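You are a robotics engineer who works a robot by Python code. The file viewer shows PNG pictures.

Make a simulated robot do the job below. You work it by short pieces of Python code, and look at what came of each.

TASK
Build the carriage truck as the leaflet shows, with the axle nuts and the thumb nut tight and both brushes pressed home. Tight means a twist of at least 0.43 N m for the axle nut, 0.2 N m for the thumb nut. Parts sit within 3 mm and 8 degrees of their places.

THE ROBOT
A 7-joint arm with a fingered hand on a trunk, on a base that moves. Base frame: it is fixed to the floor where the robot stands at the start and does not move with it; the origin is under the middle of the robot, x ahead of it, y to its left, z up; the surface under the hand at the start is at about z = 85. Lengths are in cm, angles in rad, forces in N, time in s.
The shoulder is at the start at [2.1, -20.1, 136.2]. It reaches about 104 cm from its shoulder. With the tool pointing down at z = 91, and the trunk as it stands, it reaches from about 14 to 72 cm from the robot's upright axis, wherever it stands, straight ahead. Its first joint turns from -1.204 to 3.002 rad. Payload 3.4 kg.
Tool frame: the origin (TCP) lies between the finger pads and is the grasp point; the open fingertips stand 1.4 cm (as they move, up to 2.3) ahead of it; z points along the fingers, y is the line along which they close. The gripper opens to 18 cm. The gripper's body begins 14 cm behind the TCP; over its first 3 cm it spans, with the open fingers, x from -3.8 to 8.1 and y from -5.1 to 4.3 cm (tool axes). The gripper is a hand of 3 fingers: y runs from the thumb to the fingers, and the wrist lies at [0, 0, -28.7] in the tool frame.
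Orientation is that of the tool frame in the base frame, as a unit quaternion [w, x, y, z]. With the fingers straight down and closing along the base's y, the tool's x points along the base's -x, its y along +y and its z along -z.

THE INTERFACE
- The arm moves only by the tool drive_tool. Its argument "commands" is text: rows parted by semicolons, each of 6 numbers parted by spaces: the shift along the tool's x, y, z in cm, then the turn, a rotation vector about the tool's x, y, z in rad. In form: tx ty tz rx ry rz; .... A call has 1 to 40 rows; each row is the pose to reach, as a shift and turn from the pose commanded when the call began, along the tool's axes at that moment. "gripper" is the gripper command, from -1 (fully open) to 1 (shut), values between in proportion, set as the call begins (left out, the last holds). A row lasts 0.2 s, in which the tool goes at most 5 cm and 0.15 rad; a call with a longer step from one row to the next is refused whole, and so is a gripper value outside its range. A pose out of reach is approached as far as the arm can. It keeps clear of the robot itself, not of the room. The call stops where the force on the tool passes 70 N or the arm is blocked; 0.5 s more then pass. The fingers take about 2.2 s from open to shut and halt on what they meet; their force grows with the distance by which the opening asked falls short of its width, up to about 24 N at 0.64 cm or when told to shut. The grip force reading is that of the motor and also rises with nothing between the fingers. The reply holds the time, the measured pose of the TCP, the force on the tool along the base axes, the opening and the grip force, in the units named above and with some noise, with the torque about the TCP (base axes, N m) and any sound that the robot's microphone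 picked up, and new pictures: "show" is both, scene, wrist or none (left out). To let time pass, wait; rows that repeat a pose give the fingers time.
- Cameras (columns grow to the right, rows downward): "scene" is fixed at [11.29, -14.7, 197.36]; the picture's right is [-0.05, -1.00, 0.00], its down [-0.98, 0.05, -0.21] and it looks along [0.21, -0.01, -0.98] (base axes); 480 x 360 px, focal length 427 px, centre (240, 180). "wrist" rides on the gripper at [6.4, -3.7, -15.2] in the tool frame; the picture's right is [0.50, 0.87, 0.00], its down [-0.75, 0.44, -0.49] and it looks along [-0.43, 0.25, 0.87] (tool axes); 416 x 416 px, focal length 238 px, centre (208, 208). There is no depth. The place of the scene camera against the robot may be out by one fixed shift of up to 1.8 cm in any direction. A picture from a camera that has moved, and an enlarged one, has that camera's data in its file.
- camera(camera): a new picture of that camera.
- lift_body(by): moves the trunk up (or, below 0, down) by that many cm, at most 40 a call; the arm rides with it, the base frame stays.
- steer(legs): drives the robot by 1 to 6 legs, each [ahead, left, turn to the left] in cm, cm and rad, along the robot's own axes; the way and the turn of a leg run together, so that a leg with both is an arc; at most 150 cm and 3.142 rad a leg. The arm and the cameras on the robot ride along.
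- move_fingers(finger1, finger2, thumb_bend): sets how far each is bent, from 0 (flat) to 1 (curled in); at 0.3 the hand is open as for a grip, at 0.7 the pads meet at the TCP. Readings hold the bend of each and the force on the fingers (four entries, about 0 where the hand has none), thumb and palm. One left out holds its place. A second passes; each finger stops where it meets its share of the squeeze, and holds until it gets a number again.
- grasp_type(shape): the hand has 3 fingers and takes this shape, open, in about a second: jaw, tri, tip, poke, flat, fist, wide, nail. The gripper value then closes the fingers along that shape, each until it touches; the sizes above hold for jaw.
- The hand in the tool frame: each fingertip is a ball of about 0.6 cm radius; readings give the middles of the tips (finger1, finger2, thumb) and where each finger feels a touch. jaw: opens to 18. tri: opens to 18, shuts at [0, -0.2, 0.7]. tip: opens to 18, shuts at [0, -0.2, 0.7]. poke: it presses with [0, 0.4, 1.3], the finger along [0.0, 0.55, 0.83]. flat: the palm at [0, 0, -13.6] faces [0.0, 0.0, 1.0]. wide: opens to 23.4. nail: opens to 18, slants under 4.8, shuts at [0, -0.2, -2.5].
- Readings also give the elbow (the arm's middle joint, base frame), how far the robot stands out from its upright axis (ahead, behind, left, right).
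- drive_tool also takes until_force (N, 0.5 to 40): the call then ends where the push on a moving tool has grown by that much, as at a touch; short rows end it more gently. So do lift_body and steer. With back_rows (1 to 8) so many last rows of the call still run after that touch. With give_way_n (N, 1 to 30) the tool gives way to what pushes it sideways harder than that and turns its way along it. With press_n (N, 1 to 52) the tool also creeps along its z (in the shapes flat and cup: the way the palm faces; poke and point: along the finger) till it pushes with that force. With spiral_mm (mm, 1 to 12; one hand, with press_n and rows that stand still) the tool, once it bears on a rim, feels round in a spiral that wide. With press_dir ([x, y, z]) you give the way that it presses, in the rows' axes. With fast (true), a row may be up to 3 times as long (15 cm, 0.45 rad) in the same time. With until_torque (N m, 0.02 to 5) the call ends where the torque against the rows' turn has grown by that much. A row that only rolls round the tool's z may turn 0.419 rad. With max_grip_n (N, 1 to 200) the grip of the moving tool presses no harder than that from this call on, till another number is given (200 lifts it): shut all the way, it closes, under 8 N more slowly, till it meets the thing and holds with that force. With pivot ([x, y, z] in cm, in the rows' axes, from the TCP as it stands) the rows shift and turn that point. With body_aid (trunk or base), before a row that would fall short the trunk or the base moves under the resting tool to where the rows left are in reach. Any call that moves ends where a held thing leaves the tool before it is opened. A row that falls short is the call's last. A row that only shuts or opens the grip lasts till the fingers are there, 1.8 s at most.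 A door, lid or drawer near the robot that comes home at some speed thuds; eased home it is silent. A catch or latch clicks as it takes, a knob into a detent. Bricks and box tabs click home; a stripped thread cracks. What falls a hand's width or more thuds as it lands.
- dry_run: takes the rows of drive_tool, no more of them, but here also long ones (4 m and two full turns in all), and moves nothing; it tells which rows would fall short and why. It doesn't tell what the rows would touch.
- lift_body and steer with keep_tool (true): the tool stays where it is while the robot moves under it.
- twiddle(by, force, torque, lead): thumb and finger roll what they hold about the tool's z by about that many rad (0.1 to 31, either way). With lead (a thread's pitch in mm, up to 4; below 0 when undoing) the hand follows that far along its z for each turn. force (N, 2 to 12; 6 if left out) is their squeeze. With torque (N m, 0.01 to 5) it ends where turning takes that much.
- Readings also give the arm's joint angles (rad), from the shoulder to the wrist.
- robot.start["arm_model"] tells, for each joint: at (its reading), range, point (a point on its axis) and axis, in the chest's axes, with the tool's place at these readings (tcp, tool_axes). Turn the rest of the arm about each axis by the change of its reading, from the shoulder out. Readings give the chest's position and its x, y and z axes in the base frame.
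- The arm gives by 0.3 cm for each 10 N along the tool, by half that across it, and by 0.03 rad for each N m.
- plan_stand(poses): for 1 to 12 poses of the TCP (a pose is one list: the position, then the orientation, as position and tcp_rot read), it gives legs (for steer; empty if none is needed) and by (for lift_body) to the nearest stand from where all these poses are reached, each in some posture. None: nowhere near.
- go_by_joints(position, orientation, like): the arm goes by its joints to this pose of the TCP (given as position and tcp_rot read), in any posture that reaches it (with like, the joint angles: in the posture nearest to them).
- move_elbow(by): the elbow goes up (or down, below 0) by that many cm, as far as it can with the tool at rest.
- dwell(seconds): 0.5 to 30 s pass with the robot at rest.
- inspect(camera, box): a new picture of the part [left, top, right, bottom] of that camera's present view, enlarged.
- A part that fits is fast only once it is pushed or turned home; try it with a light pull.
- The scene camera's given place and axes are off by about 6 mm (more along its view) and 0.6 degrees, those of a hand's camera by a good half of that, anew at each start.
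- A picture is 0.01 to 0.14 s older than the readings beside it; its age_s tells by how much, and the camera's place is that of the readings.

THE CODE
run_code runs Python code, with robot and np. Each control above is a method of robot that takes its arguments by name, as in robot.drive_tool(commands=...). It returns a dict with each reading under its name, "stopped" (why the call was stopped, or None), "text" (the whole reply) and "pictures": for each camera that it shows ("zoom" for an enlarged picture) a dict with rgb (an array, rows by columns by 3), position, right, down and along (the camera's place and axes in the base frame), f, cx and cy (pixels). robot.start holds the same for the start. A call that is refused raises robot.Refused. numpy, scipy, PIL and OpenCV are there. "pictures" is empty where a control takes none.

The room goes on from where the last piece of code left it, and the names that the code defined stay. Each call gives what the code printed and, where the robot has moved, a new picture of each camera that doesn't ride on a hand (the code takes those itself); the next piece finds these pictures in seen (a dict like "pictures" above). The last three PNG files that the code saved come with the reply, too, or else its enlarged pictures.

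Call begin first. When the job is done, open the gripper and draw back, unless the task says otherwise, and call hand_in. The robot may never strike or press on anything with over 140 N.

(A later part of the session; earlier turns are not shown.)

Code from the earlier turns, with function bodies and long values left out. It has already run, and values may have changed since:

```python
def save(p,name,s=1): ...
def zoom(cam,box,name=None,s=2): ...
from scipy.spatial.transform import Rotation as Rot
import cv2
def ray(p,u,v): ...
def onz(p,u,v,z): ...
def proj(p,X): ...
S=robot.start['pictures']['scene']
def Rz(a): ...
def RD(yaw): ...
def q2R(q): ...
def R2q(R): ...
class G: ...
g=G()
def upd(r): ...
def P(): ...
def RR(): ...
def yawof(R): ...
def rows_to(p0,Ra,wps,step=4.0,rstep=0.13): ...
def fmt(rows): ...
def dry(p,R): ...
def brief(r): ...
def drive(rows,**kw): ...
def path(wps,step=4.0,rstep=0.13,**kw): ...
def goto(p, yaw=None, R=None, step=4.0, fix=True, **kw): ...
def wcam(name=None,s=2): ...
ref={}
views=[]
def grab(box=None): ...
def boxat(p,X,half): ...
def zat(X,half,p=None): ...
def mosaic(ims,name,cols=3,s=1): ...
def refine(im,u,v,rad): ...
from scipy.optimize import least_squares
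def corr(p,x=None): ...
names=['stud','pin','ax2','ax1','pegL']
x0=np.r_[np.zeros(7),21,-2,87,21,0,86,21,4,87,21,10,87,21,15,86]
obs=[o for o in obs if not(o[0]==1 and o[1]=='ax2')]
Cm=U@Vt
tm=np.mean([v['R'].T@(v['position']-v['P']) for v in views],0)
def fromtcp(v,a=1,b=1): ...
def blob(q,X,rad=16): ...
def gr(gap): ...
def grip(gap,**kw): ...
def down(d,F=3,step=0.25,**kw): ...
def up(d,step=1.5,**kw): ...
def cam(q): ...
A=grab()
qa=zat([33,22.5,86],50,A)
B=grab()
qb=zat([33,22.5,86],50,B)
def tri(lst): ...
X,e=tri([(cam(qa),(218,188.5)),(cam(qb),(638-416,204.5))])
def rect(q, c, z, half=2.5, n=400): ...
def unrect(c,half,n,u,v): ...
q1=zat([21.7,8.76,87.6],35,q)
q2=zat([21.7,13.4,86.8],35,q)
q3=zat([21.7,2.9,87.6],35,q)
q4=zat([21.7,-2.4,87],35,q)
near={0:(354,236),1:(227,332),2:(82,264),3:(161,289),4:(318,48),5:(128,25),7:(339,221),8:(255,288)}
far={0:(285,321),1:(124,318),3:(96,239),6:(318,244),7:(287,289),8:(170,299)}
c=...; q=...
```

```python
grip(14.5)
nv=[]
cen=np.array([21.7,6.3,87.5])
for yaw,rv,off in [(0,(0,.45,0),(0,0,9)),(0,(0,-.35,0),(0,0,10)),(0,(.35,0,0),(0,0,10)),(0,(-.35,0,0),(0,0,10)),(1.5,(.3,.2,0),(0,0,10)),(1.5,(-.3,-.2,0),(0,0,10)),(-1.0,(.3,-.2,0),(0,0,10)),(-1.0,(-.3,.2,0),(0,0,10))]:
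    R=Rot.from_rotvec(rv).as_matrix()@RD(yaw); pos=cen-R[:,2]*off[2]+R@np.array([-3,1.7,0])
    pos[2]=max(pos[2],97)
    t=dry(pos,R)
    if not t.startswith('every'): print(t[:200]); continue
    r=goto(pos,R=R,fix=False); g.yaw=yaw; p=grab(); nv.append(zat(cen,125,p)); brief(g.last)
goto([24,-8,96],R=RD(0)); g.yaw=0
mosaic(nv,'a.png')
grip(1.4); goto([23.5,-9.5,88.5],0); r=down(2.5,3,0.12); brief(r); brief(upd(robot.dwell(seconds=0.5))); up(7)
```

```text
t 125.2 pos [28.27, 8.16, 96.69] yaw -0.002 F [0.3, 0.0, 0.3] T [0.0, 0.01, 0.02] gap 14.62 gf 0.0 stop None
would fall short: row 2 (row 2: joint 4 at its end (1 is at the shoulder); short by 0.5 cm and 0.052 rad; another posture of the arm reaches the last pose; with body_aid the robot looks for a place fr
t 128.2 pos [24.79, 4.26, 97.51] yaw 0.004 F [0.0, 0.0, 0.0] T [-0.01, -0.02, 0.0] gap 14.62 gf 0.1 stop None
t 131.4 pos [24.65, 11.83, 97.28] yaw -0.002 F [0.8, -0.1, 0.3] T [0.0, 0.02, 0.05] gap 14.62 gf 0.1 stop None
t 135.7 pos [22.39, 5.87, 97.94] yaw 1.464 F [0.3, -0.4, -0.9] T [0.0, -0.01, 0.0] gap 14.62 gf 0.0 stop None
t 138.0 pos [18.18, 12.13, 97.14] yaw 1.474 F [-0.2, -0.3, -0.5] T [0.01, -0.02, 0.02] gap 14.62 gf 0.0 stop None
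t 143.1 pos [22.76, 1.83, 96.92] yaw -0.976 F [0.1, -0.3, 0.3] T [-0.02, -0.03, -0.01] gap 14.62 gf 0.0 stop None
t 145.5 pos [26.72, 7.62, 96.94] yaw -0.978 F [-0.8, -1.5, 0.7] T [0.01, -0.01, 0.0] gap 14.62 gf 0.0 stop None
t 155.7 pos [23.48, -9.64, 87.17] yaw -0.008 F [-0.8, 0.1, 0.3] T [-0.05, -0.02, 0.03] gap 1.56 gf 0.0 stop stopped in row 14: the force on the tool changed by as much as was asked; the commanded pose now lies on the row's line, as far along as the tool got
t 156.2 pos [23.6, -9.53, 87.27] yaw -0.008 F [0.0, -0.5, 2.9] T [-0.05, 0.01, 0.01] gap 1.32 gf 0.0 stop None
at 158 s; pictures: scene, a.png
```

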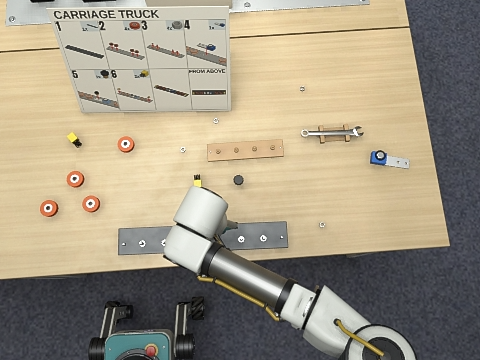

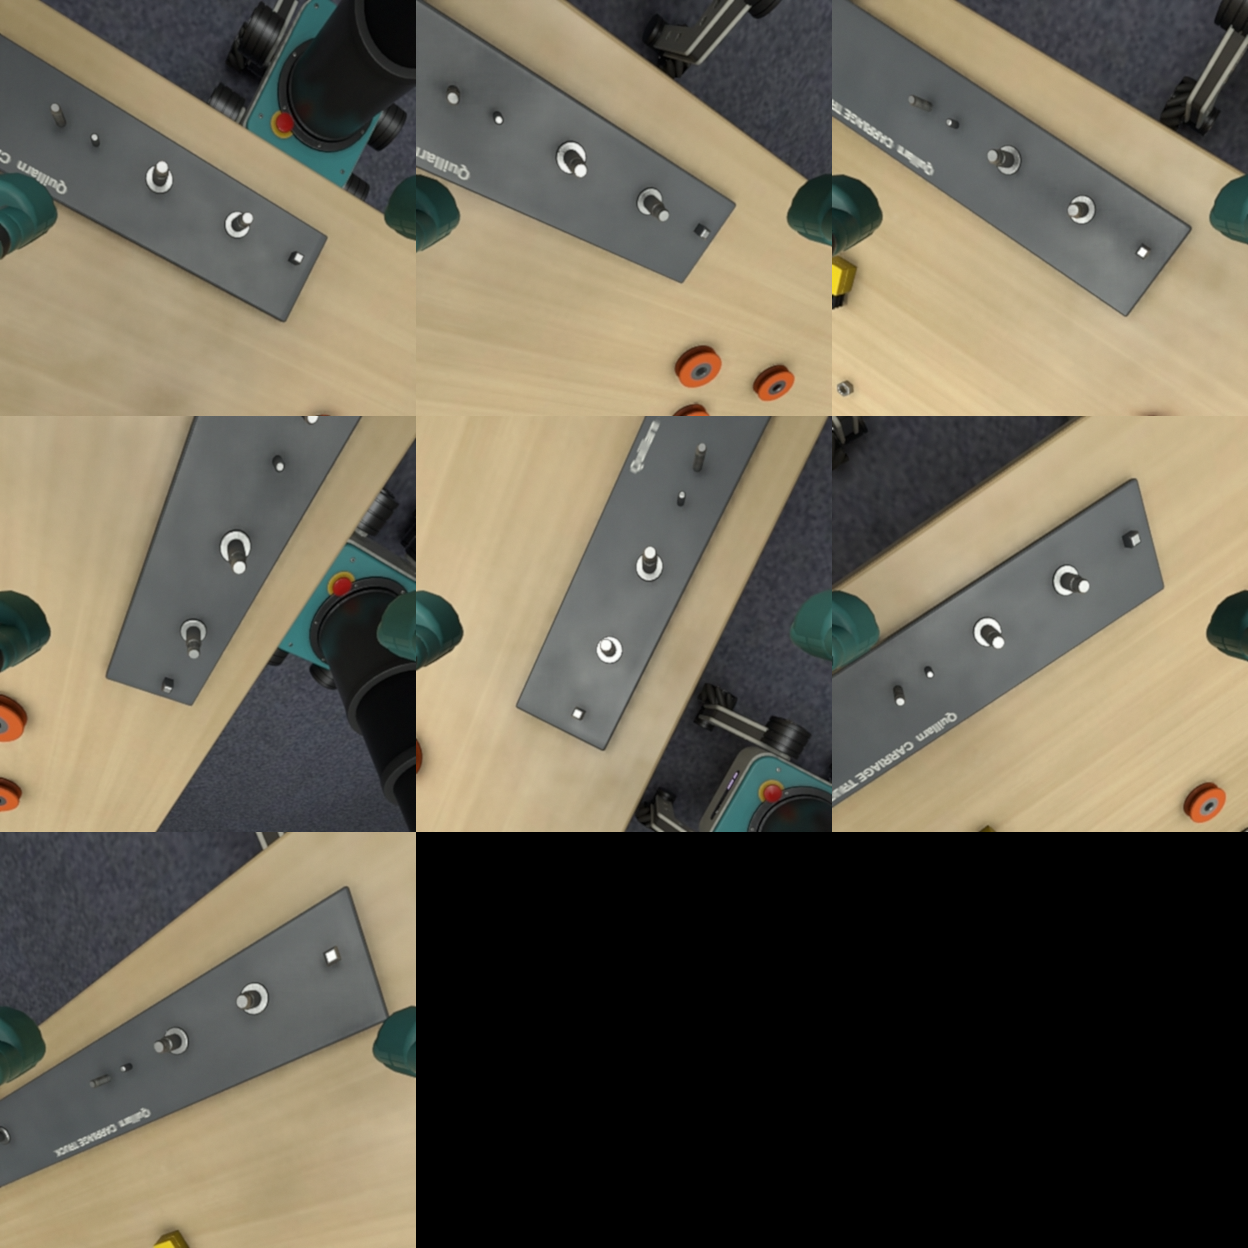

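```python
seeds2=[{'stud':(55,107),'pin':(95,137),'ax2':(162,167),'ax1':(247,217),'pegL':(298,258)},
{'stud':(453,97),'pin':(499,119),'ax2':(581,171),'ax1':(663,214),'pegL':(705,233)},
{'stud':(912,99),'pin':(949,122),'ax2':(993,156),'ax1':(1073,210),'pegL':(1142,252)},
{'pin':(280,466),'ax2':(239,567),'ax1':(193,652),'pegL':(167,688)},
{'pin':(682,495),'ax2':(650,552),'ax1':(606,645),'pegL':(578,714)},
{'stud':(900,701),'pin':(930,674),'ax2':(998,642),'ax1':(1084,586),'pegL':(1136,539)},
{'pin':(123,1068),'ax2':(159,1046),'ax1':(242,1002),'pegL':(331,956)}]
views=views[:9]+nv; obs=[o for o in obs if o[0]<9]
pats=[]
for i,sd in enumerate(seeds2):
    for k,(u,v) in sd.items():
        if (i,k)==(4,'ax1'): continue
        u-=i%3*416; v-=i//3*416
        u,v=refine(nv[i]['rgb'],u+.5,v+.5,6.5 if k[0]=='a' else 5)
        obs.append((i+9,k,u,v))
        M=np.float32([[5,0,70-5*(u-.5)],[0,5,70-5*(v-.5)]]); pa=cv2.warpAffine(nv[i]['rgb'],M,(140,140),flags=cv2.INTER_CUBIC); cv2.circle(pa,(70,70),2,(255,0,0),-1); pats.append(pa)
mosaic(pats,'a.png',8)
n=len(views)
for a in (0.5,):
    vv=[fromtcp(v,a,a) for v in views]
    def res(x):
        out=[]; E=x[22:].reshape(n,6)
        cs=[]
        for i in range(n):
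            c=corr(vv[i],np.r_[x[:6]+E[i],x[6]]); cs.append(c)
        for i,k,u,v in obs:
            X=x[7+3*names.index(k):][:3]; out+=list((proj(cs[i],X)-[u,v])/0.3)
        return np.r_[out,x[6]*1000,x[:3]/0.3,x[3:6]/0.007,(E[:,:3]/0.04).ravel(),(E[:,3:]/0.0007).ravel()]
    s=least_squares(res,np.r_[x0,np.zeros(6*n)]); print(a,np.sqrt(np.mean(s.fun[:2*len(obs)]**2)),s.x[:7]*[1,1,1,57.3,57.3,57.3,100]); print(s.x[7:22].reshape(-1,3)); print(s.x[22:].reshape(n,6)[:,:3].std(0))
g.cal=s.x[:7]
for d in (near,far): print(tri([(cam(views[i]),uv) for i,uv in d.items()])[0])
print(tri([(cam(qa),(218,188.5)),(cam(qb),(638-416,204.5))]))
q=A;c=cam(q); I=cv2.resize(q['rgb'],None,fx=3,fy=3,interpolation=cv2.INTER_CUBIC)
for t in [[4.93, 2.84, 0.7], [-4.93, 2.84, 0.7], [0.0, -5.68, 0.7]]:
    uv=proj(c,c['position']*0+q['P']+q['R']@np.array(t)); cv2.circle(I,tuple(int(3*x) for x in uv),int(3*238*0.6/16.5),(255,0,0),1)
save(I[300:900,200:1050],'b.png')
```

```text
0.5 0.3388038974941559 [-0.024 -0.02   0.601 -0.486 -0.05  -0.093  0.01 ]
[[21.738 -3.543 87.768]
 [21.734 -1.329 86.706]
 [21.719  2.966 88.483]
 [21.7    8.776 88.482]
 [21.685 13.478 86.686]]
[0.03  0.02  0.022]
[19.054 15.127 85.409]
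[25.891 15.2   85.44 ]
(array([32.631, 22.365, 86.748]), [array([-0.1,  0. ]), array([ 0.1, -0. ])])
at 158 s; pictures: a.png, b.png
```

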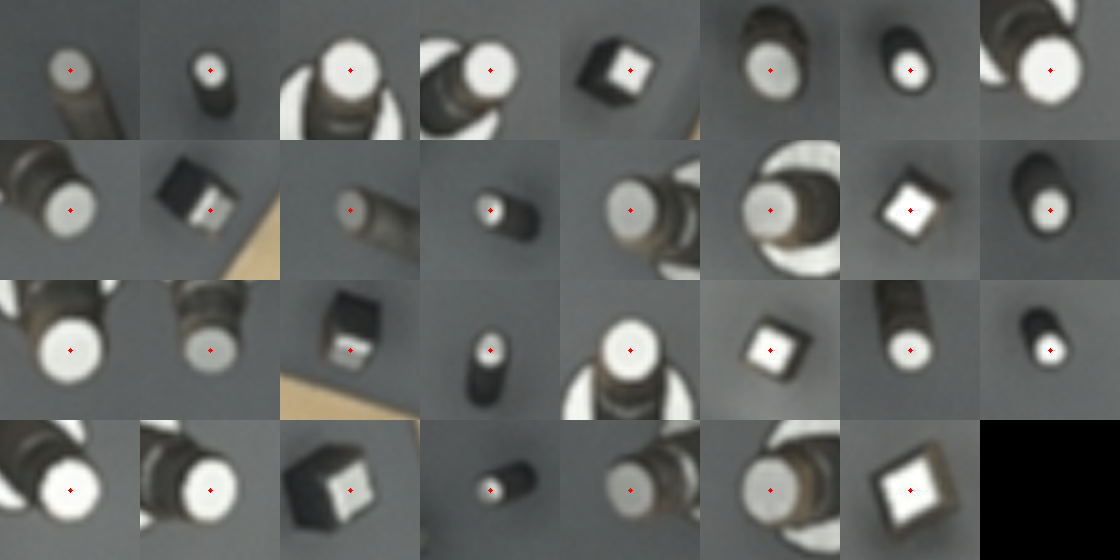

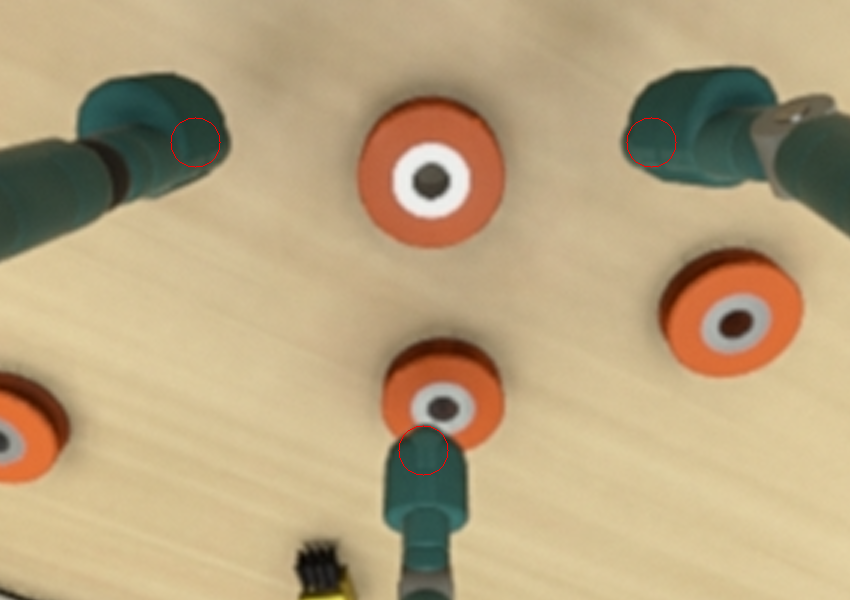

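```python
dz=0.18
g.cal=s.x[:7].copy(); g.cal[:3]+=Cm.T@np.array([0,0,-dz])
F={k:s.x[7:22].reshape(-1,3)[i]+[0,0,dz] for i,k in enumerate(names)}; print(F)
def topblob(q,X,r):
    # centre of a bright round top of radius r near X, found in the top view of its plane
    half=1.0;n=200; I=rect(cam(q),X,X[2],half,n).astype(float).mean(2); px=2*half/(n-1)
    I=cv2.GaussianBlur(I,(0,0),1.5)
    yy,xx=np.mgrid[-60:61,-60:61]; rr=np.hypot(xx,yy)*px
    K=(rr<r-0.02)/np.sum(rr<r-0.02)-((rr>r+0.01)&(rr<r+0.08))/np.sum((rr>r+0.01)&(rr<r+0.08))
    C=cv2.filter2D(I,-1,K); C[:45]=C[-45:]=-99;C[:,:45]=C[:,-45:]=-99
    v,u=np.unravel_index(C.argmax(),C.shape)
    J=rect(cam(q),X,X[2],half,n).copy(); cv2.circle(J,(int(u),int(v)),int(r/px),(255,0,0),1)
    return np.r_[unrect(X,half,n,u,v),X[2]],J
grip(12)
guess={'ax3':np.array([21.8,-17,88.66]),'ax4':np.array([21.8,-22.8,88.66]),'pegR':np.array([21.85,-27.5,86.87])}
est={k:[] for k in guess}; pats=[]
for pos,yaw in [([23,-21,94],0),([22,-20,94],-1.2),([22,-22,94],1.2),([21,-22,94],2.2)]:
    goto(pos,yaw); p=grab()
    for k in guess:
        q=zat(guess[k],35,p); X,J=topblob(q,guess[k],0.3 if k[0]=='a' else 0.2); est[k].append(X); pats.append(J)
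mosaic(pats,'a.png',3)
for k in est: print(k,np.array(est[k]))
```

```text
{'stud': array([21.738, -3.543, 87.948]), 'pin': array([21.734, -1.329, 86.886]), 'ax2': array([21.719,  2.966, 88.663]), 'ax1': array([21.7  ,  8.776, 88.662]), 'pegL': array([21.685, 13.478, 86.866])}
ax3 [[ 21.795 -17.025  88.66 ]
 [ 21.775 -17.025  88.66 ]
 [ 21.775 -17.005  88.66 ]
 [ 21.684 -17.085  88.66 ]]
ax4 [[ 21.815 -22.835  88.66 ]
 [ 21.795 -22.845  88.66 ]
 [ 21.795 -22.795  88.66 ]
 [ 21.705 -22.895  88.66 ]]
pegR [[ 21.755 -27.445  86.87 ]
 [ 21.845 -27.445  86.87 ]
 [ 21.835 -27.485  86.87 ]
 [ 21.744 -27.585  86.87 ]]
at 175 s; pictures: scene, a.png
```

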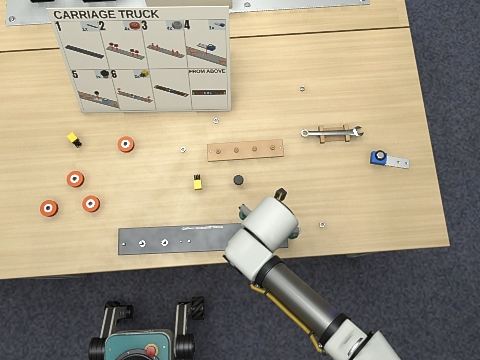

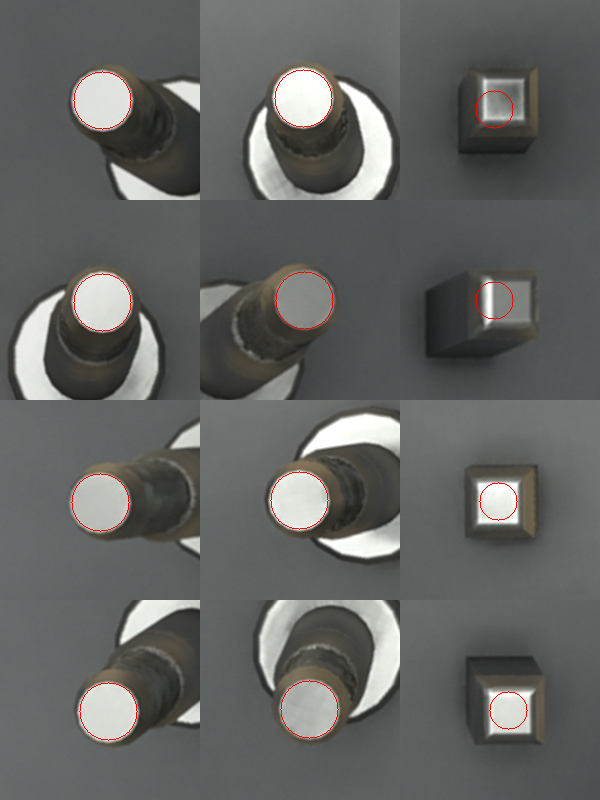

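```python
F['ax3']=np.array([21.76,-17.03,88.66]);F['ax4']=np.array([21.78,-22.84,88.66]);F['pegR']=np.array([21.81,-27.54,86.87])
def wheel_center(q,X,z,c=None):
    half=3.0;n=400; c=cam(q) if c is None else c
    I=rect(c,X,z,half,n); f=I.astype(float)
    org=((f[...,0]-f[...,2])/(f.sum(2)+1)>0.27)&(f[...,0]>1.5*f[...,1])
    from scipy import ndimage as ni
    lab,nl=ni.label(~org); best=None
    for l in range(1,nl+1):
        m=lab==l; a=m.sum()*(2*half/(n-1))**2
        if 2.5<a<5.5:
            v,u=ni.center_of_mass(m); d=np.hypot(u-n/2,v-n/2)
            if best is None or d<best[0]: best=(d,u,v,a)
    J=I.copy()
    if best is None: return None,J,None
    cv2.circle(J,(int(best[1]),int(best[2])),int(np.sqrt(best[3]/np.pi)/(2*half/(n-1))),(0,255,0),1)
    return np.r_[unrect(X,half,n,best[1],best[2]),z],J,2*np.sqrt(best[3]/np.pi)
ZW=86.55
def over_wheel(X,yaw):
    goto([X[0],X[1],94],yaw,gripper=gr(6.0))
    goto([X[0],X[1],89.3],yaw)
    p=grab(); q=zat(np.r_[X[:2],ZW],45,p); C,J,d=wheel_center(q,X,ZW); print('wheel',C,d); return C,J,q
goto([24,-10,96],0.52)
C,J,q=over_wheel([32.63,22.37],0.52)
mosaic([q,J],'a.png')
```

```text
wheel None None
at 185 s; pictures: scene, a.png
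```

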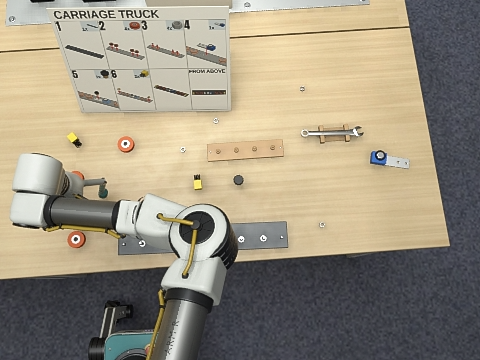

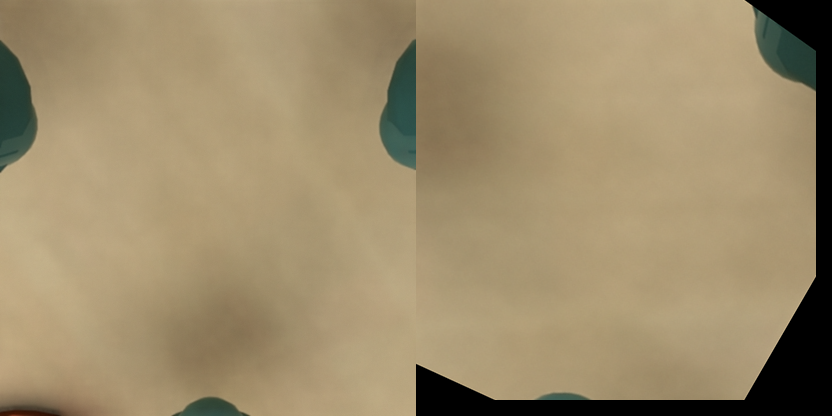

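```python
print(g.last['text'])
up(6)
wcam('a.png')
goto([24,-8,100],0.52)
zoom('scene',[20,130,180,260],'b.png')
```

```text
time: 185.1
position: [32.62, 22.33, 89.24]
tcp_rot: [0.0, -0.257, 0.966, 0.004]
wrist_force: [1.0, -0.5, 0.3]
mean force: [0.13, 0.0, -0.16]
wrist_torque: [0.0, -0.02, -0.02]
finger_gap: 5.94
finger_force: 0.1
shape: tip
bend: [0.57, 0.57, 0.57]
finger forces: [0.1, 0.1, 0.0, 0.1, 0.1, 0.0]
fingertips: [[3.08, 1.82, 0.59], [-3.22, 1.73, 0.72], [0.05, -3.57, 0.7]]
joint angles: [1.281, 0.349, -1.758, 1.703, 1.253, -1.326, -0.679]
elbow: [17.26, -10.27, 127.67]
trunk travel left (down, up): [-49.3, 4.9]
robot x, y, heading: [-19.91, 20.3, -0.007]
stands out: [57.3, 27.1, 25.8, 37.5]
chest position: [-19.5, 20.12, 138.85]
chest axes: [[1.0, -0.0046, -0.0046], [0.0046, 1.0, 0.0026], [0.0046, -0.0027, 1.0]]
at 190 s; pictures: scene, a.png, b.png
```

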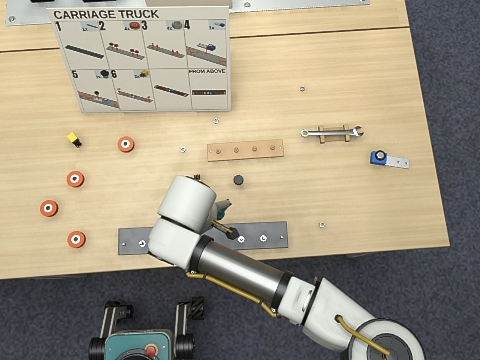

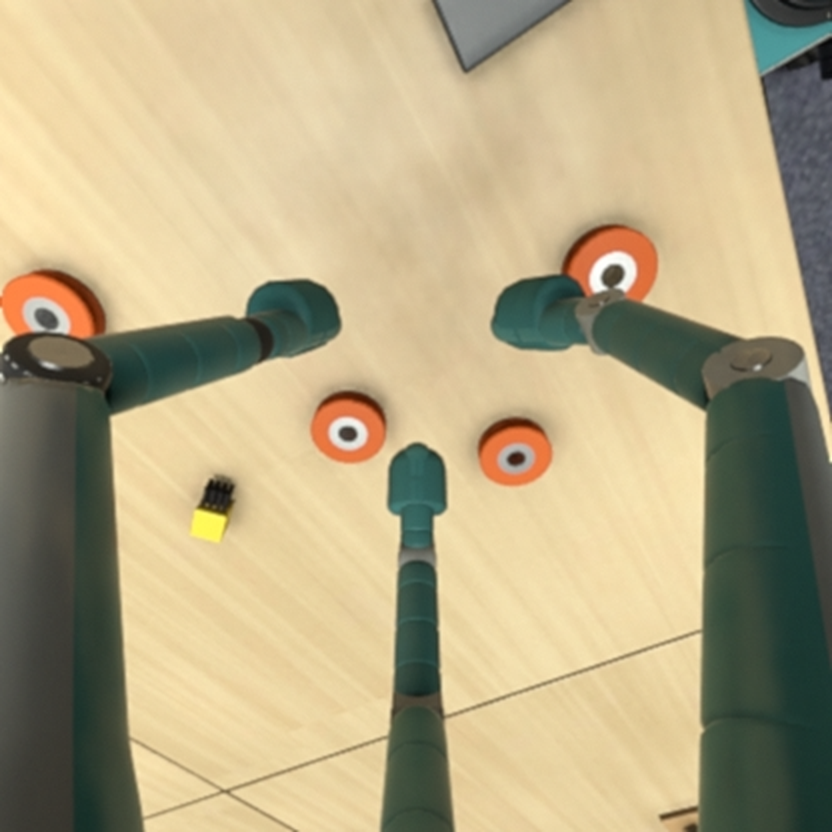

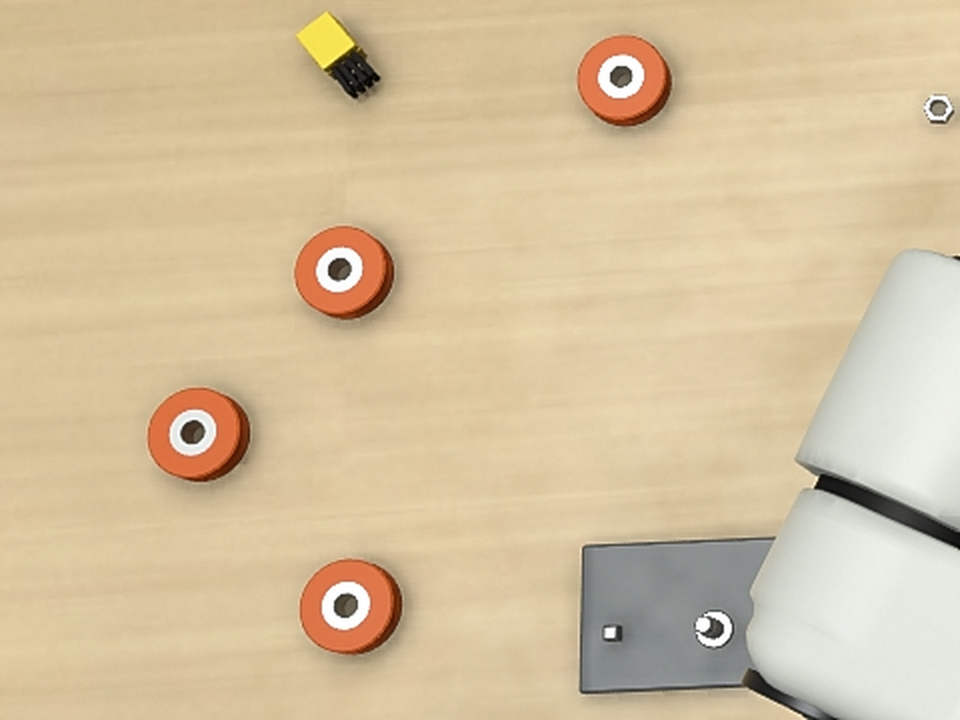

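```python
S2=seen['scene']
old=onz(S,91,203.5,86.5); new=onz(S2,76,239,86.5); X=np.array([32.63,22.37,0])+new-old; print(X)
print(dry([X[0],X[1],87],RD(0.52))[:200])
C,J,q=over_wheel(X[:2],0.52)
mosaic([q,J],'a.png')
```

```text
[23.535 26.011  0.   ]
every row is in reach
fingertips at the last pose, as now bent (base frame): [[19.7, 26.0, 86.1], [25.1, 29.1, 86.1], [25.1, 22.8, 86.1]]
wheel [23.517 25.968 86.55 ] 2.2379255292751647
at 195 s; pictures: scene, a.png
```

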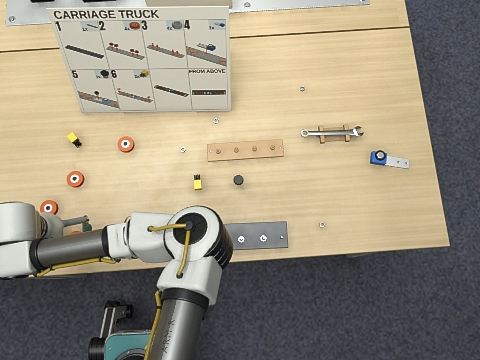

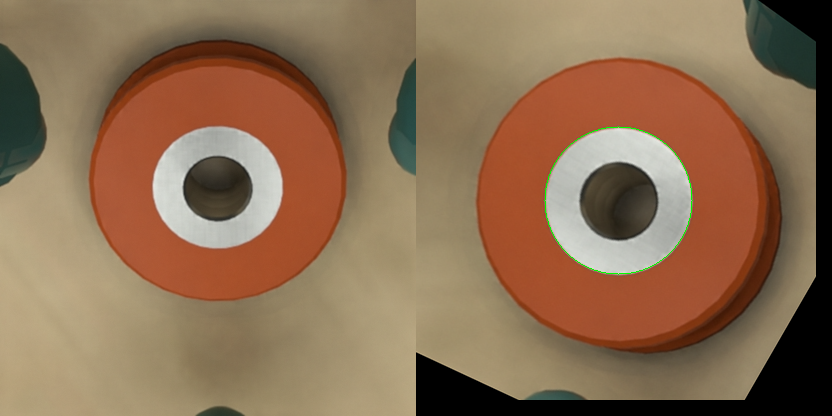

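```python
def hold_info():
    r=g.last; print('gap',r['finger_gap'],'gf',r['finger_force'],'ff',r['finger forces'],'tips',r['fingertips'],'touch',r.get('touch'))
def toolcam(q):
    # the camera in the tool frame
    c=dict(q); c['position']=tm.copy(); c['right'],c['down'],c['along']=Cm.T; return corr(c)
def pick_wheel(C,yaw):
    goto([C[0],C[1],87.6],yaw)
    r=path([([C[0],C[1],86.55],RD(yaw))],step=0.3,until_force=4); brief(r)
    r=drive([np.zeros(6)],gripper=1,max_grip_n=12); brief(r); hold_info()
    g.zg=P()[2]
    r=up(5,1.0); brief(r); hold_info()
pick_wheel(C,0.52)
def held_wheel():
    p=grab(); q=zat(P()+[0,0,0],55,p); 
    c=cam(q); Xc,J,d=wheel_center(q,c['position']+q['R']@(-toolcam(q)['position']),P()[2]-(g.zg-ZW))
    if Xc is None: return None,J
    uv=proj(c,Xc); t=onz(toolcam(q),*uv,g.zg-ZW); print('in hand',t,d); return t,J
t,J=held_wheel(); mosaic([J,wcam()],'a.png')
```

```text
t 197.8 pos [23.6, 26.12, 86.57] yaw 0.522 F [-0.4, 0.8, 0.7] T [0.02, 0.0, -0.01] gap 5.94 gf 0.1 stop None
t 199.3 pos [23.59, 26.11, 86.55] yaw 0.522 F [0.6, -0.2, -0.7] T [-0.01, -0.02, 0.0] gap 3.83 gf 9.4 stop None
gap 3.83 gf 9.4 ff [7.9, 7.7, 0.0, 0.0, 8.6, 0.1] tips [[2.15, 1.26, 0.68], [-2.29, 1.2, 0.69], [0.0, -2.38, 0.71]] touch [[1.82, 1.1, 0.68], [-1.96, 1.1, 0.73], [0.03, -2.13, 0.63]]
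t 200.8 pos [23.49, 26.18, 91.57] yaw 0.522 F [0.1, -0.3, -0.1] T [-0.02, 0.02, 0.0] gap 3.85 gf 8.0 stop None
gap 3.85 gf 8.0 ff [8.3, 8.0, 0.0, 0.1, 8.3, 0.1] tips [[2.15, 1.26, 0.68], [-2.29, 1.2, 0.69], [-0.01, -2.49, 0.62]] touch [[1.86, 1.17, 0.67], [-1.92, 1.17, 0.7], [0.0, -2.08, 0.65]]
in hand [-0.094  0.086  0.   ] 2.251073875795221
at 201 s; pictures: scene, a.png
```

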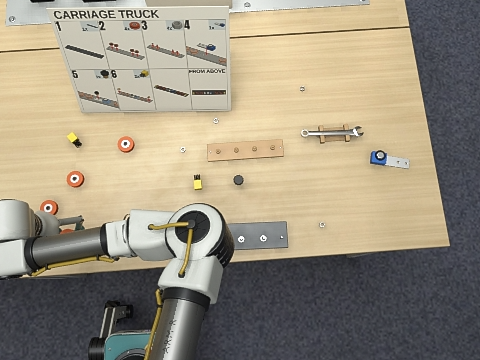

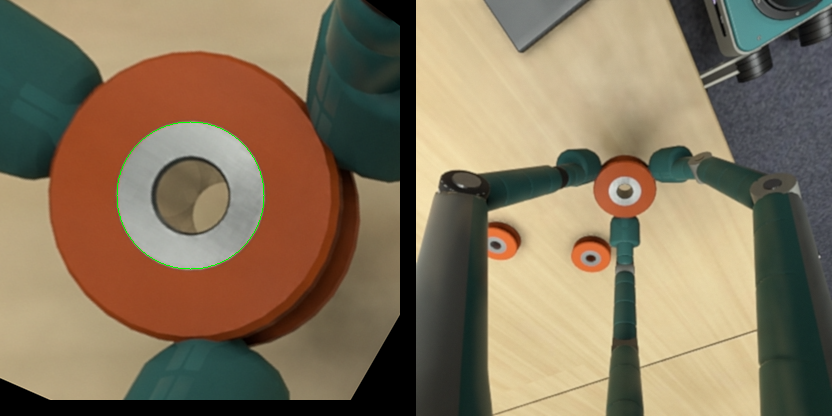

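```python
RAD={'ax1':.3,'ax2':.3,'ax3':.3,'ax4':.3,'stud':.22,'pin':.14,'pegL':.2,'pegR':.2}
def Pest(p): return 0.5*(p['P']+p['position']-p['R']@tm)
def loc(keys):
    # true TCP position from known studs seen by the wrist camera
    p=grab(); out=[];pats=[]
    for k in keys:
        u,v=proj(cam(p),F[k])
        if not(15<u<401 and 15<v<401): continue
        q=zat(F[k],35,p); X,J=topblob(q,F[k],RAD[k]); out.append(F[k]-X); pats.append(J)
    out=np.array(out); print('offsets',out[:,:2].round(2).tolist(),'Pest',Pest(p))
    return Pest(p),out,pats
def shift(dw,**kw):
    return drive([np.r_[RR().T@np.array(dw,float),0,0,0]],**kw)
yaw=0.52
tgt=F['ax2']-RD(yaw)@np.array([-0.07,0.05,0])
goto([tgt[0],tgt[1],93],yaw); goto([tgt[0],tgt[1],91.0],yaw)
pe,o,pats=loc(['stud','pin','ax1','pegL']); print(tgt)
mosaic(pats+[wcam()],'a.png',5)
```

```text
offsets [[0.08, -0.01], [0.09, 0.01], [0.09, -0.04], [0.1, 0.05]] Pest [21.655  2.923 91.035]
[21.683  2.888 88.663]
at 205 s; pictures: scene
```

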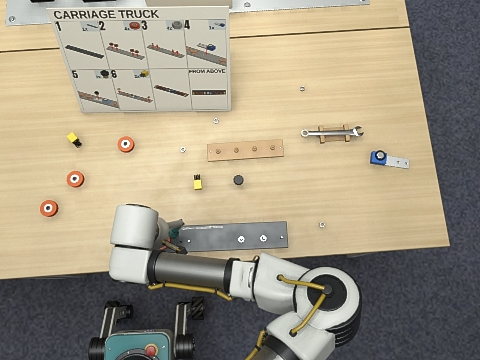

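```python
r=down(3.8,4,0.15); brief(r); r=upd(robot.dwell(seconds=0.7)); print(r['mean force']); hold_info()
p=grab(); mosaic([zat(P(),45,p),p],'a.png')
```

```text
t 211.0 pos [21.61, 2.92, 87.57] yaw 0.516 F [1.4, -0.5, 0.8] T [-0.06, -0.02, 0.01] gap 3.91 gf 11.9 stop stopped in row 26: the force on the tool changed by as much as was asked; the commanded pose now lies on the row's line, as far along as the tool got
[-0.22, 0.1, 0.54]
gap 3.88 gf 8.5 ff [7.8, 8.1, 0.1, 0.0, 8.1, 0.1] tips [[2.11, 1.17, 0.7], [-2.35, 1.27, 0.63], [0.04, -2.58, 0.69]] touch [[1.78, 0.97, 0.71], [-1.87, 1.06, 0.63], [-0.02, -2.16, 0.68]]
at 212 s; pictures: scene, a.png
```

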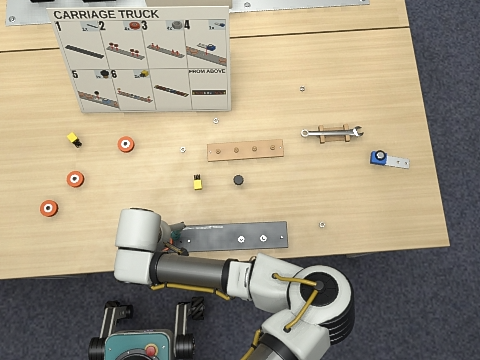

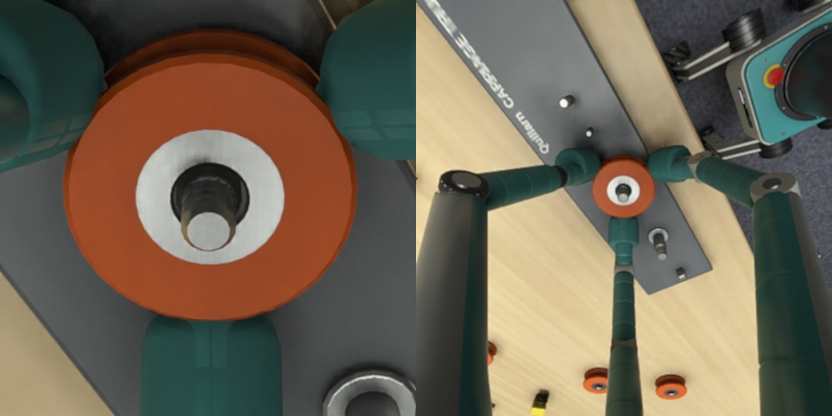

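```python
def release_wheel():
    r=grip(5.2); brief(r); r=up(7,1.0); brief(r)
release_wheel()
C,J,q=over_wheel([31.8,33.23],0.65)
if C is not None and np.linalg.norm(C[:2]-[31.8,33.23])<1:
    pick_wheel(C,0.65); t,J2=held_wheel(); mosaic([J,J2],'a.png')
else: mosaic([q,J],'a.png')
```

```text
t 213.3 pos [21.61, 2.91, 87.53] yaw 0.516 F [0.9, 0.3, 0.2] T [-0.04, 0.04, 0.03] gap 5.18 gf 0.2 stop None
t 215.2 pos [21.69, 3.0, 94.52] yaw 0.516 F [-0.2, -0.6, 0.3] T [-0.02, -0.01, 0.01] gap 5.18 gf 0.0 stop None
wheel [31.981 33.55  86.55 ] 2.1790644577875127
t 224.6 pos [31.74, 33.5, 86.53] yaw 0.654 F [-0.6, 0.1, 0.6] T [0.0, 0.01, -0.01] gap 5.95 gf 0.1 stop None
t 226.1 pos [31.75, 33.51, 86.5] yaw 0.654 F [-0.5, -0.1, -0.4] T [-0.02, 0.01, 0.03] gap 4.01 gf 7.8 stop None
gap 4.01 gf 7.8 ff [8.7, 10.7, 0.0, 0.0, 10.8, 0.1] tips [[1.96, 1.17, 0.73], [-2.38, 1.48, 0.65], [0.05, -2.43, 0.55]] touch [[1.52, 1.08, 0.68], [-2.05, 1.35, 0.67], [-0.16, -2.17, 0.57]]
t 227.7 pos [31.89, 33.44, 91.48] yaw 0.654 F [0.8, -0.3, -0.8] T [0.0, 0.01, 0.0] gap 4.02 gf 8.1 stop None
gap 4.02 gf 8.1 ff [6.6, 8.9, 0.0, 0.0, 8.3, 0.0] tips [[1.96, 1.17, 0.73], [-2.38, 1.48, 0.65], [-0.05, -2.47, 0.72]] touch [[1.56, 1.09, 0.78], [-2.08, 1.15, 0.78], [-0.1, -2.06, 0.72]]
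in hand [-0.35   0.074 -0.05 ] 2.234384760308613
at 228 s; pictures: scene, a.png
```

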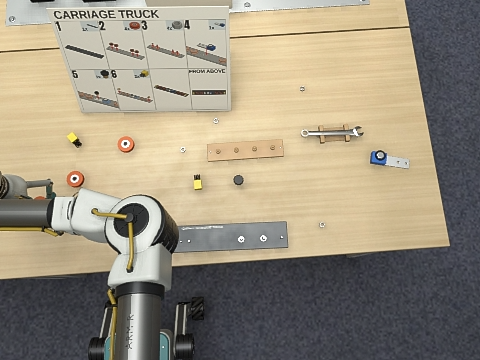

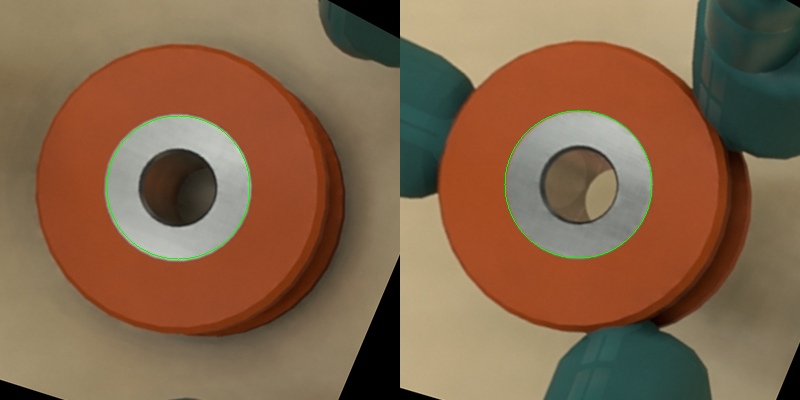

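```python
def align(key,yaw,t,keys,z,tol=0.07,n=3):
    tgt=F[key]-RD(yaw)@np.array([t[0],t[1],0])
    goto([tgt[0],tgt[1],z+2],yaw); goto([tgt[0],tgt[1],z],yaw,fix=False)
    for i in range(n):
        pe,o,pats=loc(keys); e=(tgt-pe-np.median(o,0))[:2]; print('err',e)
        if np.linalg.norm(e)<tol or i==n-1: break
        shift([e[0],e[1],0])
    return pats
def place_wheel(key,yaw,t,keys):
    pats=align(key,yaw,t,keys,91.0)
    r=down(3.9,4,0.15); brief(r); print('rise',P()[2]-g.zg)
    p=grab(); mosaic([zat(P(),45,p),p]+pats[:1],'a.png')
    return P()[2]-g.zg
h=place_wheel('ax1',0.65,t,['pin','stud','pegL'])
```

```text
offsets [[0.1, 0.12], [0.08, 0.16]] Pest [21.32   8.387 90.93 ]
err [ 0.061 -0.018]
t 237.8 pos [21.39, 8.5, 87.51] yaw 0.651 F [0.5, 0.3, 0.5] T [-0.01, 0.03, -0.02] gap 4.0 gf 11.9 stop stopped in row 25: the force on the tool changed by as much as was asked; the commanded pose now lies on the row's line, as far along as the tool got
rise 1.0100000000000051
at 238 s; pictures: scene, a.png
```

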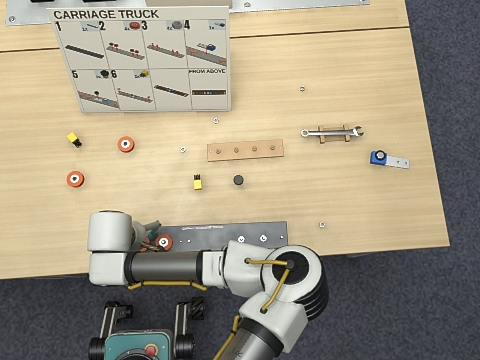

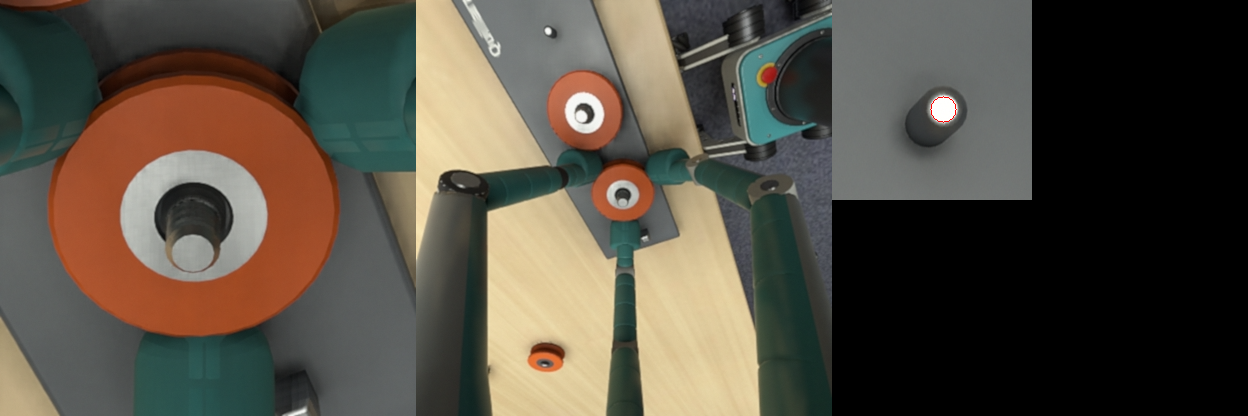

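```python
grip(5.0); up(7,1.0)
X=[39.35,26.75]
C,J,q=over_wheel(X,0.52)
if C is not None and np.linalg.norm(C[:2]-X)<1:
    pick_wheel(C,0.52); t,J2=held_wheel(); mosaic([J,J2],'b.png')
    goto([30,0,95],0.52)
    h=place_wheel('ax4',0.52,t,['ax3','pegR'])
else: mosaic([q,J],'a.png')
```

```text
wheel [39.695 26.998 86.55 ] 2.236831708241846
t 248.7 pos [39.64, 26.97, 86.52] yaw 0.524 F [-0.6, -0.3, -0.2] T [0.0, 0.02, 0.02] gap 5.97 gf 0.1 stop None
t 250.1 pos [39.64, 26.96, 86.48] yaw 0.524 F [0.2, -0.9, 0.1] T [0.01, 0.02, -0.01] gap 4.02 gf 12.4 stop None
gap 4.02 gf 12.4 ff [9.0, 9.4, 0.0, 0.0, 9.6, 0.0] tips [[2.11, 1.26, 0.64], [-2.26, 1.29, 0.78], [0.0, -2.47, 0.59]] touch [[1.66, 1.1, 0.72], [-2.01, 1.14, 0.67], [0.06, -2.21, 0.66]]
t 251.6 pos [39.57, 26.96, 91.36] yaw 0.524 F [-0.1, -0.7, -0.3] T [-0.02, 0.01, -0.03] gap 4.01 gf 11.9 stop None
gap 4.01 gf 11.9 ff [9.6, 10.1, 0.0, 0.0, 10.4, 0.1] tips [[2.07, 1.17, 0.68], [-2.26, 1.29, 0.78], [0.0, -2.47, 0.59]] touch [[1.7, 1.08, 0.82], [-2.03, 1.08, 0.68], [-0.06, -2.12, 0.56]]
in hand [-0.1   0.03 -0.07] 2.2393402692700333
offsets [[0.03, -0.03], [0.07, 0.02]] Pest [ 21.584 -22.945  91.11 ]
err [0.079 0.034]
offsets [[-0.02, 0.04], [-0.01, 0.01]] Pest [ 21.754 -22.845  91.085]
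err [-0.036 -0.091]
offsets [[0.04, 0.01], [0.04, -0.01]] Pest [ 21.719 -22.925  91.165]
err [-0.046  0.009]
t 264.9 pos [21.83, -23.0, 88.84] yaw 0.520 F [-1.0, 1.7, -0.8] T [0.07, 0.0, 0.0] gap 4.15 gf 11.6 stop stopped in row 18: the force on the tool changed by as much as was asked; the commanded pose now lies on the row's line, as far along as the tool got
rise 2.3599999999999994
at 265 s; pictures: scene, b.png, a.png
```

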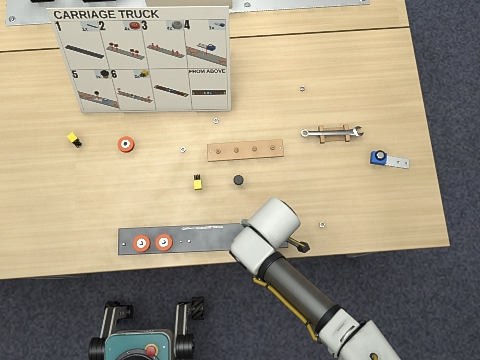

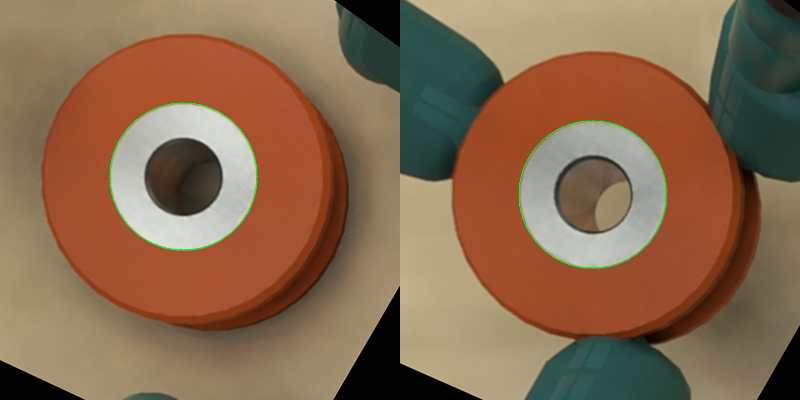

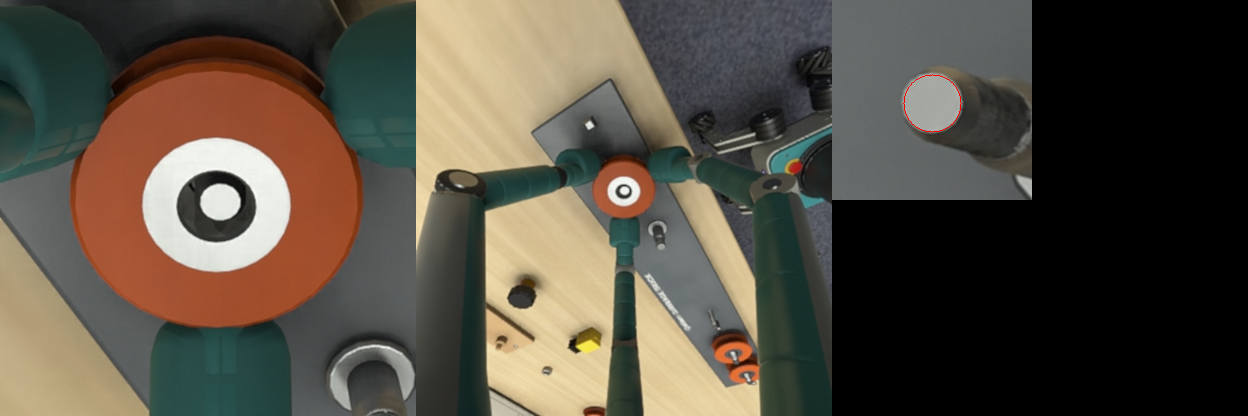

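```python
shift([-0.08,0.08,0.05]); r=down(1.8,4,0.12); brief(r); print('rise',P()[2]-g.zg)
p=grab(); mosaic([zat(P(),45,p),p],'a.png')
```

```text
t 269.3 pos [21.72, -22.89, 87.54] yaw 0.520 F [-0.4, 0.4, 1.0] T [-0.03, 0.01, 0.0] gap 4.15 gf 11.5 stop stopped in row 15: the force on the tool changed by as much as was asked; the commanded pose now lies on the row's line, as far along as the tool got
rise 1.0600000000000023
at 270 s; pictures: scene, a.png
```

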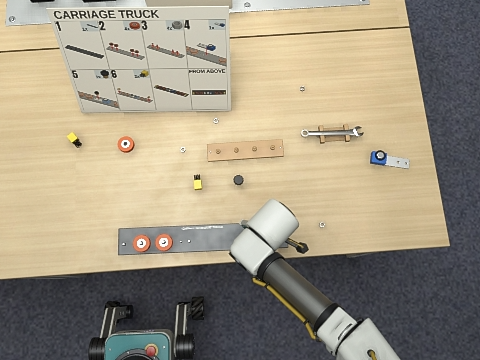

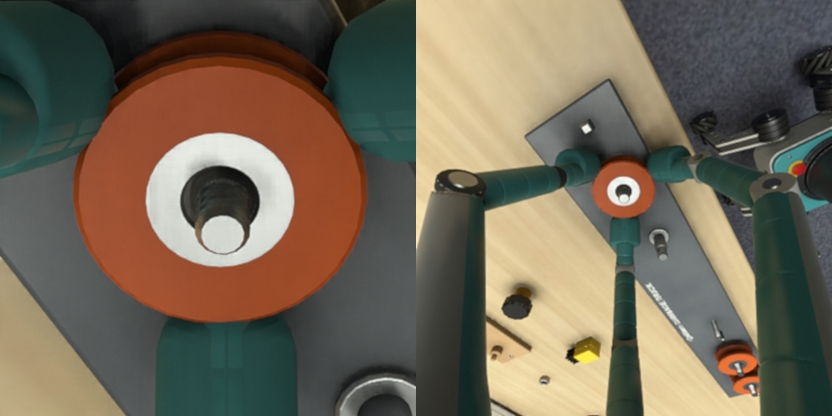

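```python
grip(5.2); up(7,1.0)
goto([38,0,100],0); L1=grab(); 
goto([40,-16,104],0); L2=grab(); 
mosaic([L1,L2],'a.png',2,1.7)
```

```text
at 279 s; pictures: scene, a.png
```

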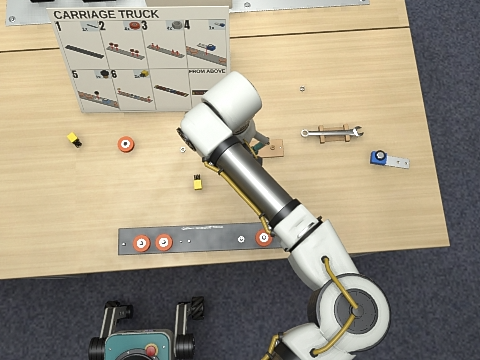

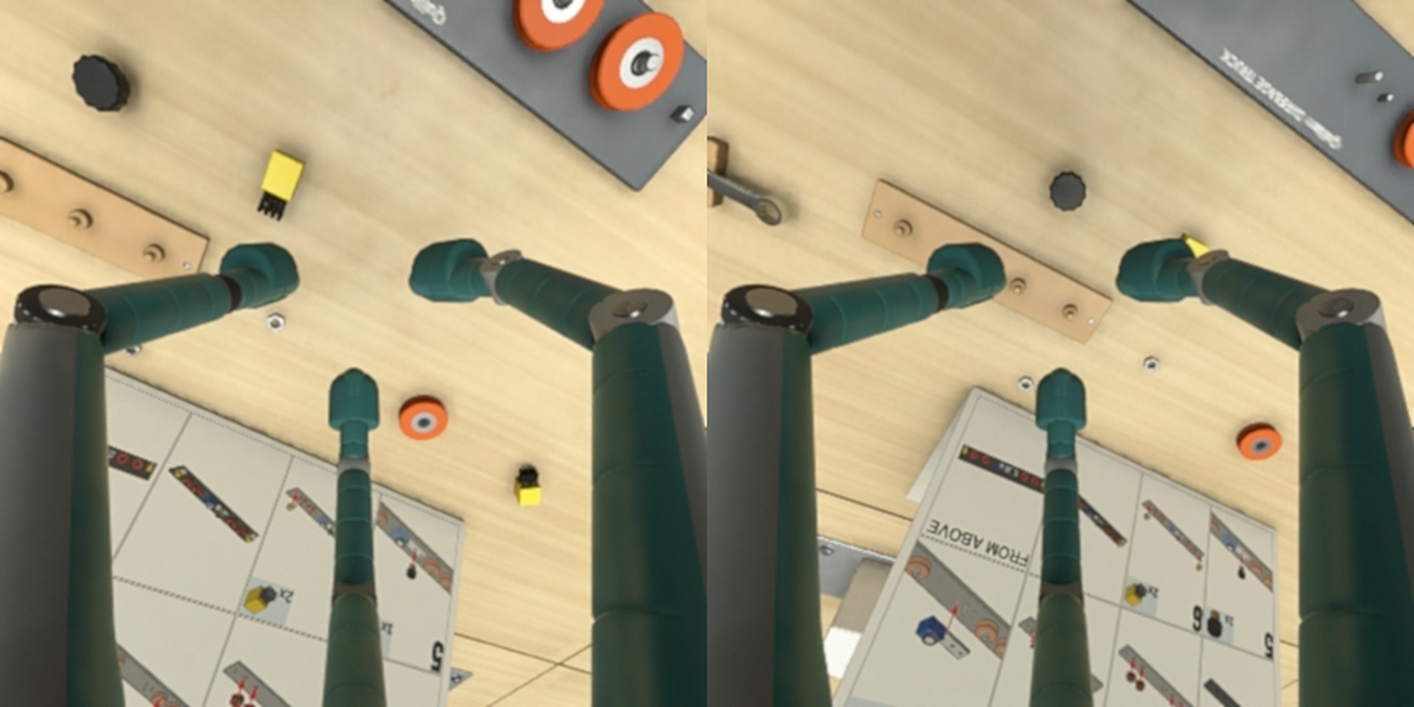

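```python
def scene_fit():
    ob=[]
    for key,names_ in (('plL',['pegL','ax1','ax2','pin']),('plR',['ax3','ax4','pegR'])):
        q=ref[key]
        for k in names_:
            uv=proj(q,F[k]+[-1.7,1.6,0]); ob.append((q,F[k],uv,k))
    return ob
ob=scene_fit(); I=[ref['plL']['rgb'].copy(),ref['plR']['rgb'].copy()]
for q,X,uv,k in ob: print(k,uv)
mosaic(I,'a.png',2,1.5)
```

```text
pegL [ 74.233 235.71 ]
ax1 [174.654 226.908]
ax2 [312.766 219.513]
pin [420.556 217.091]
ax3 [126.907 194.697]
ax4 [264.291 187.311]
pegR [371.222 184.625]
at 279 s; pictures: a.png
```

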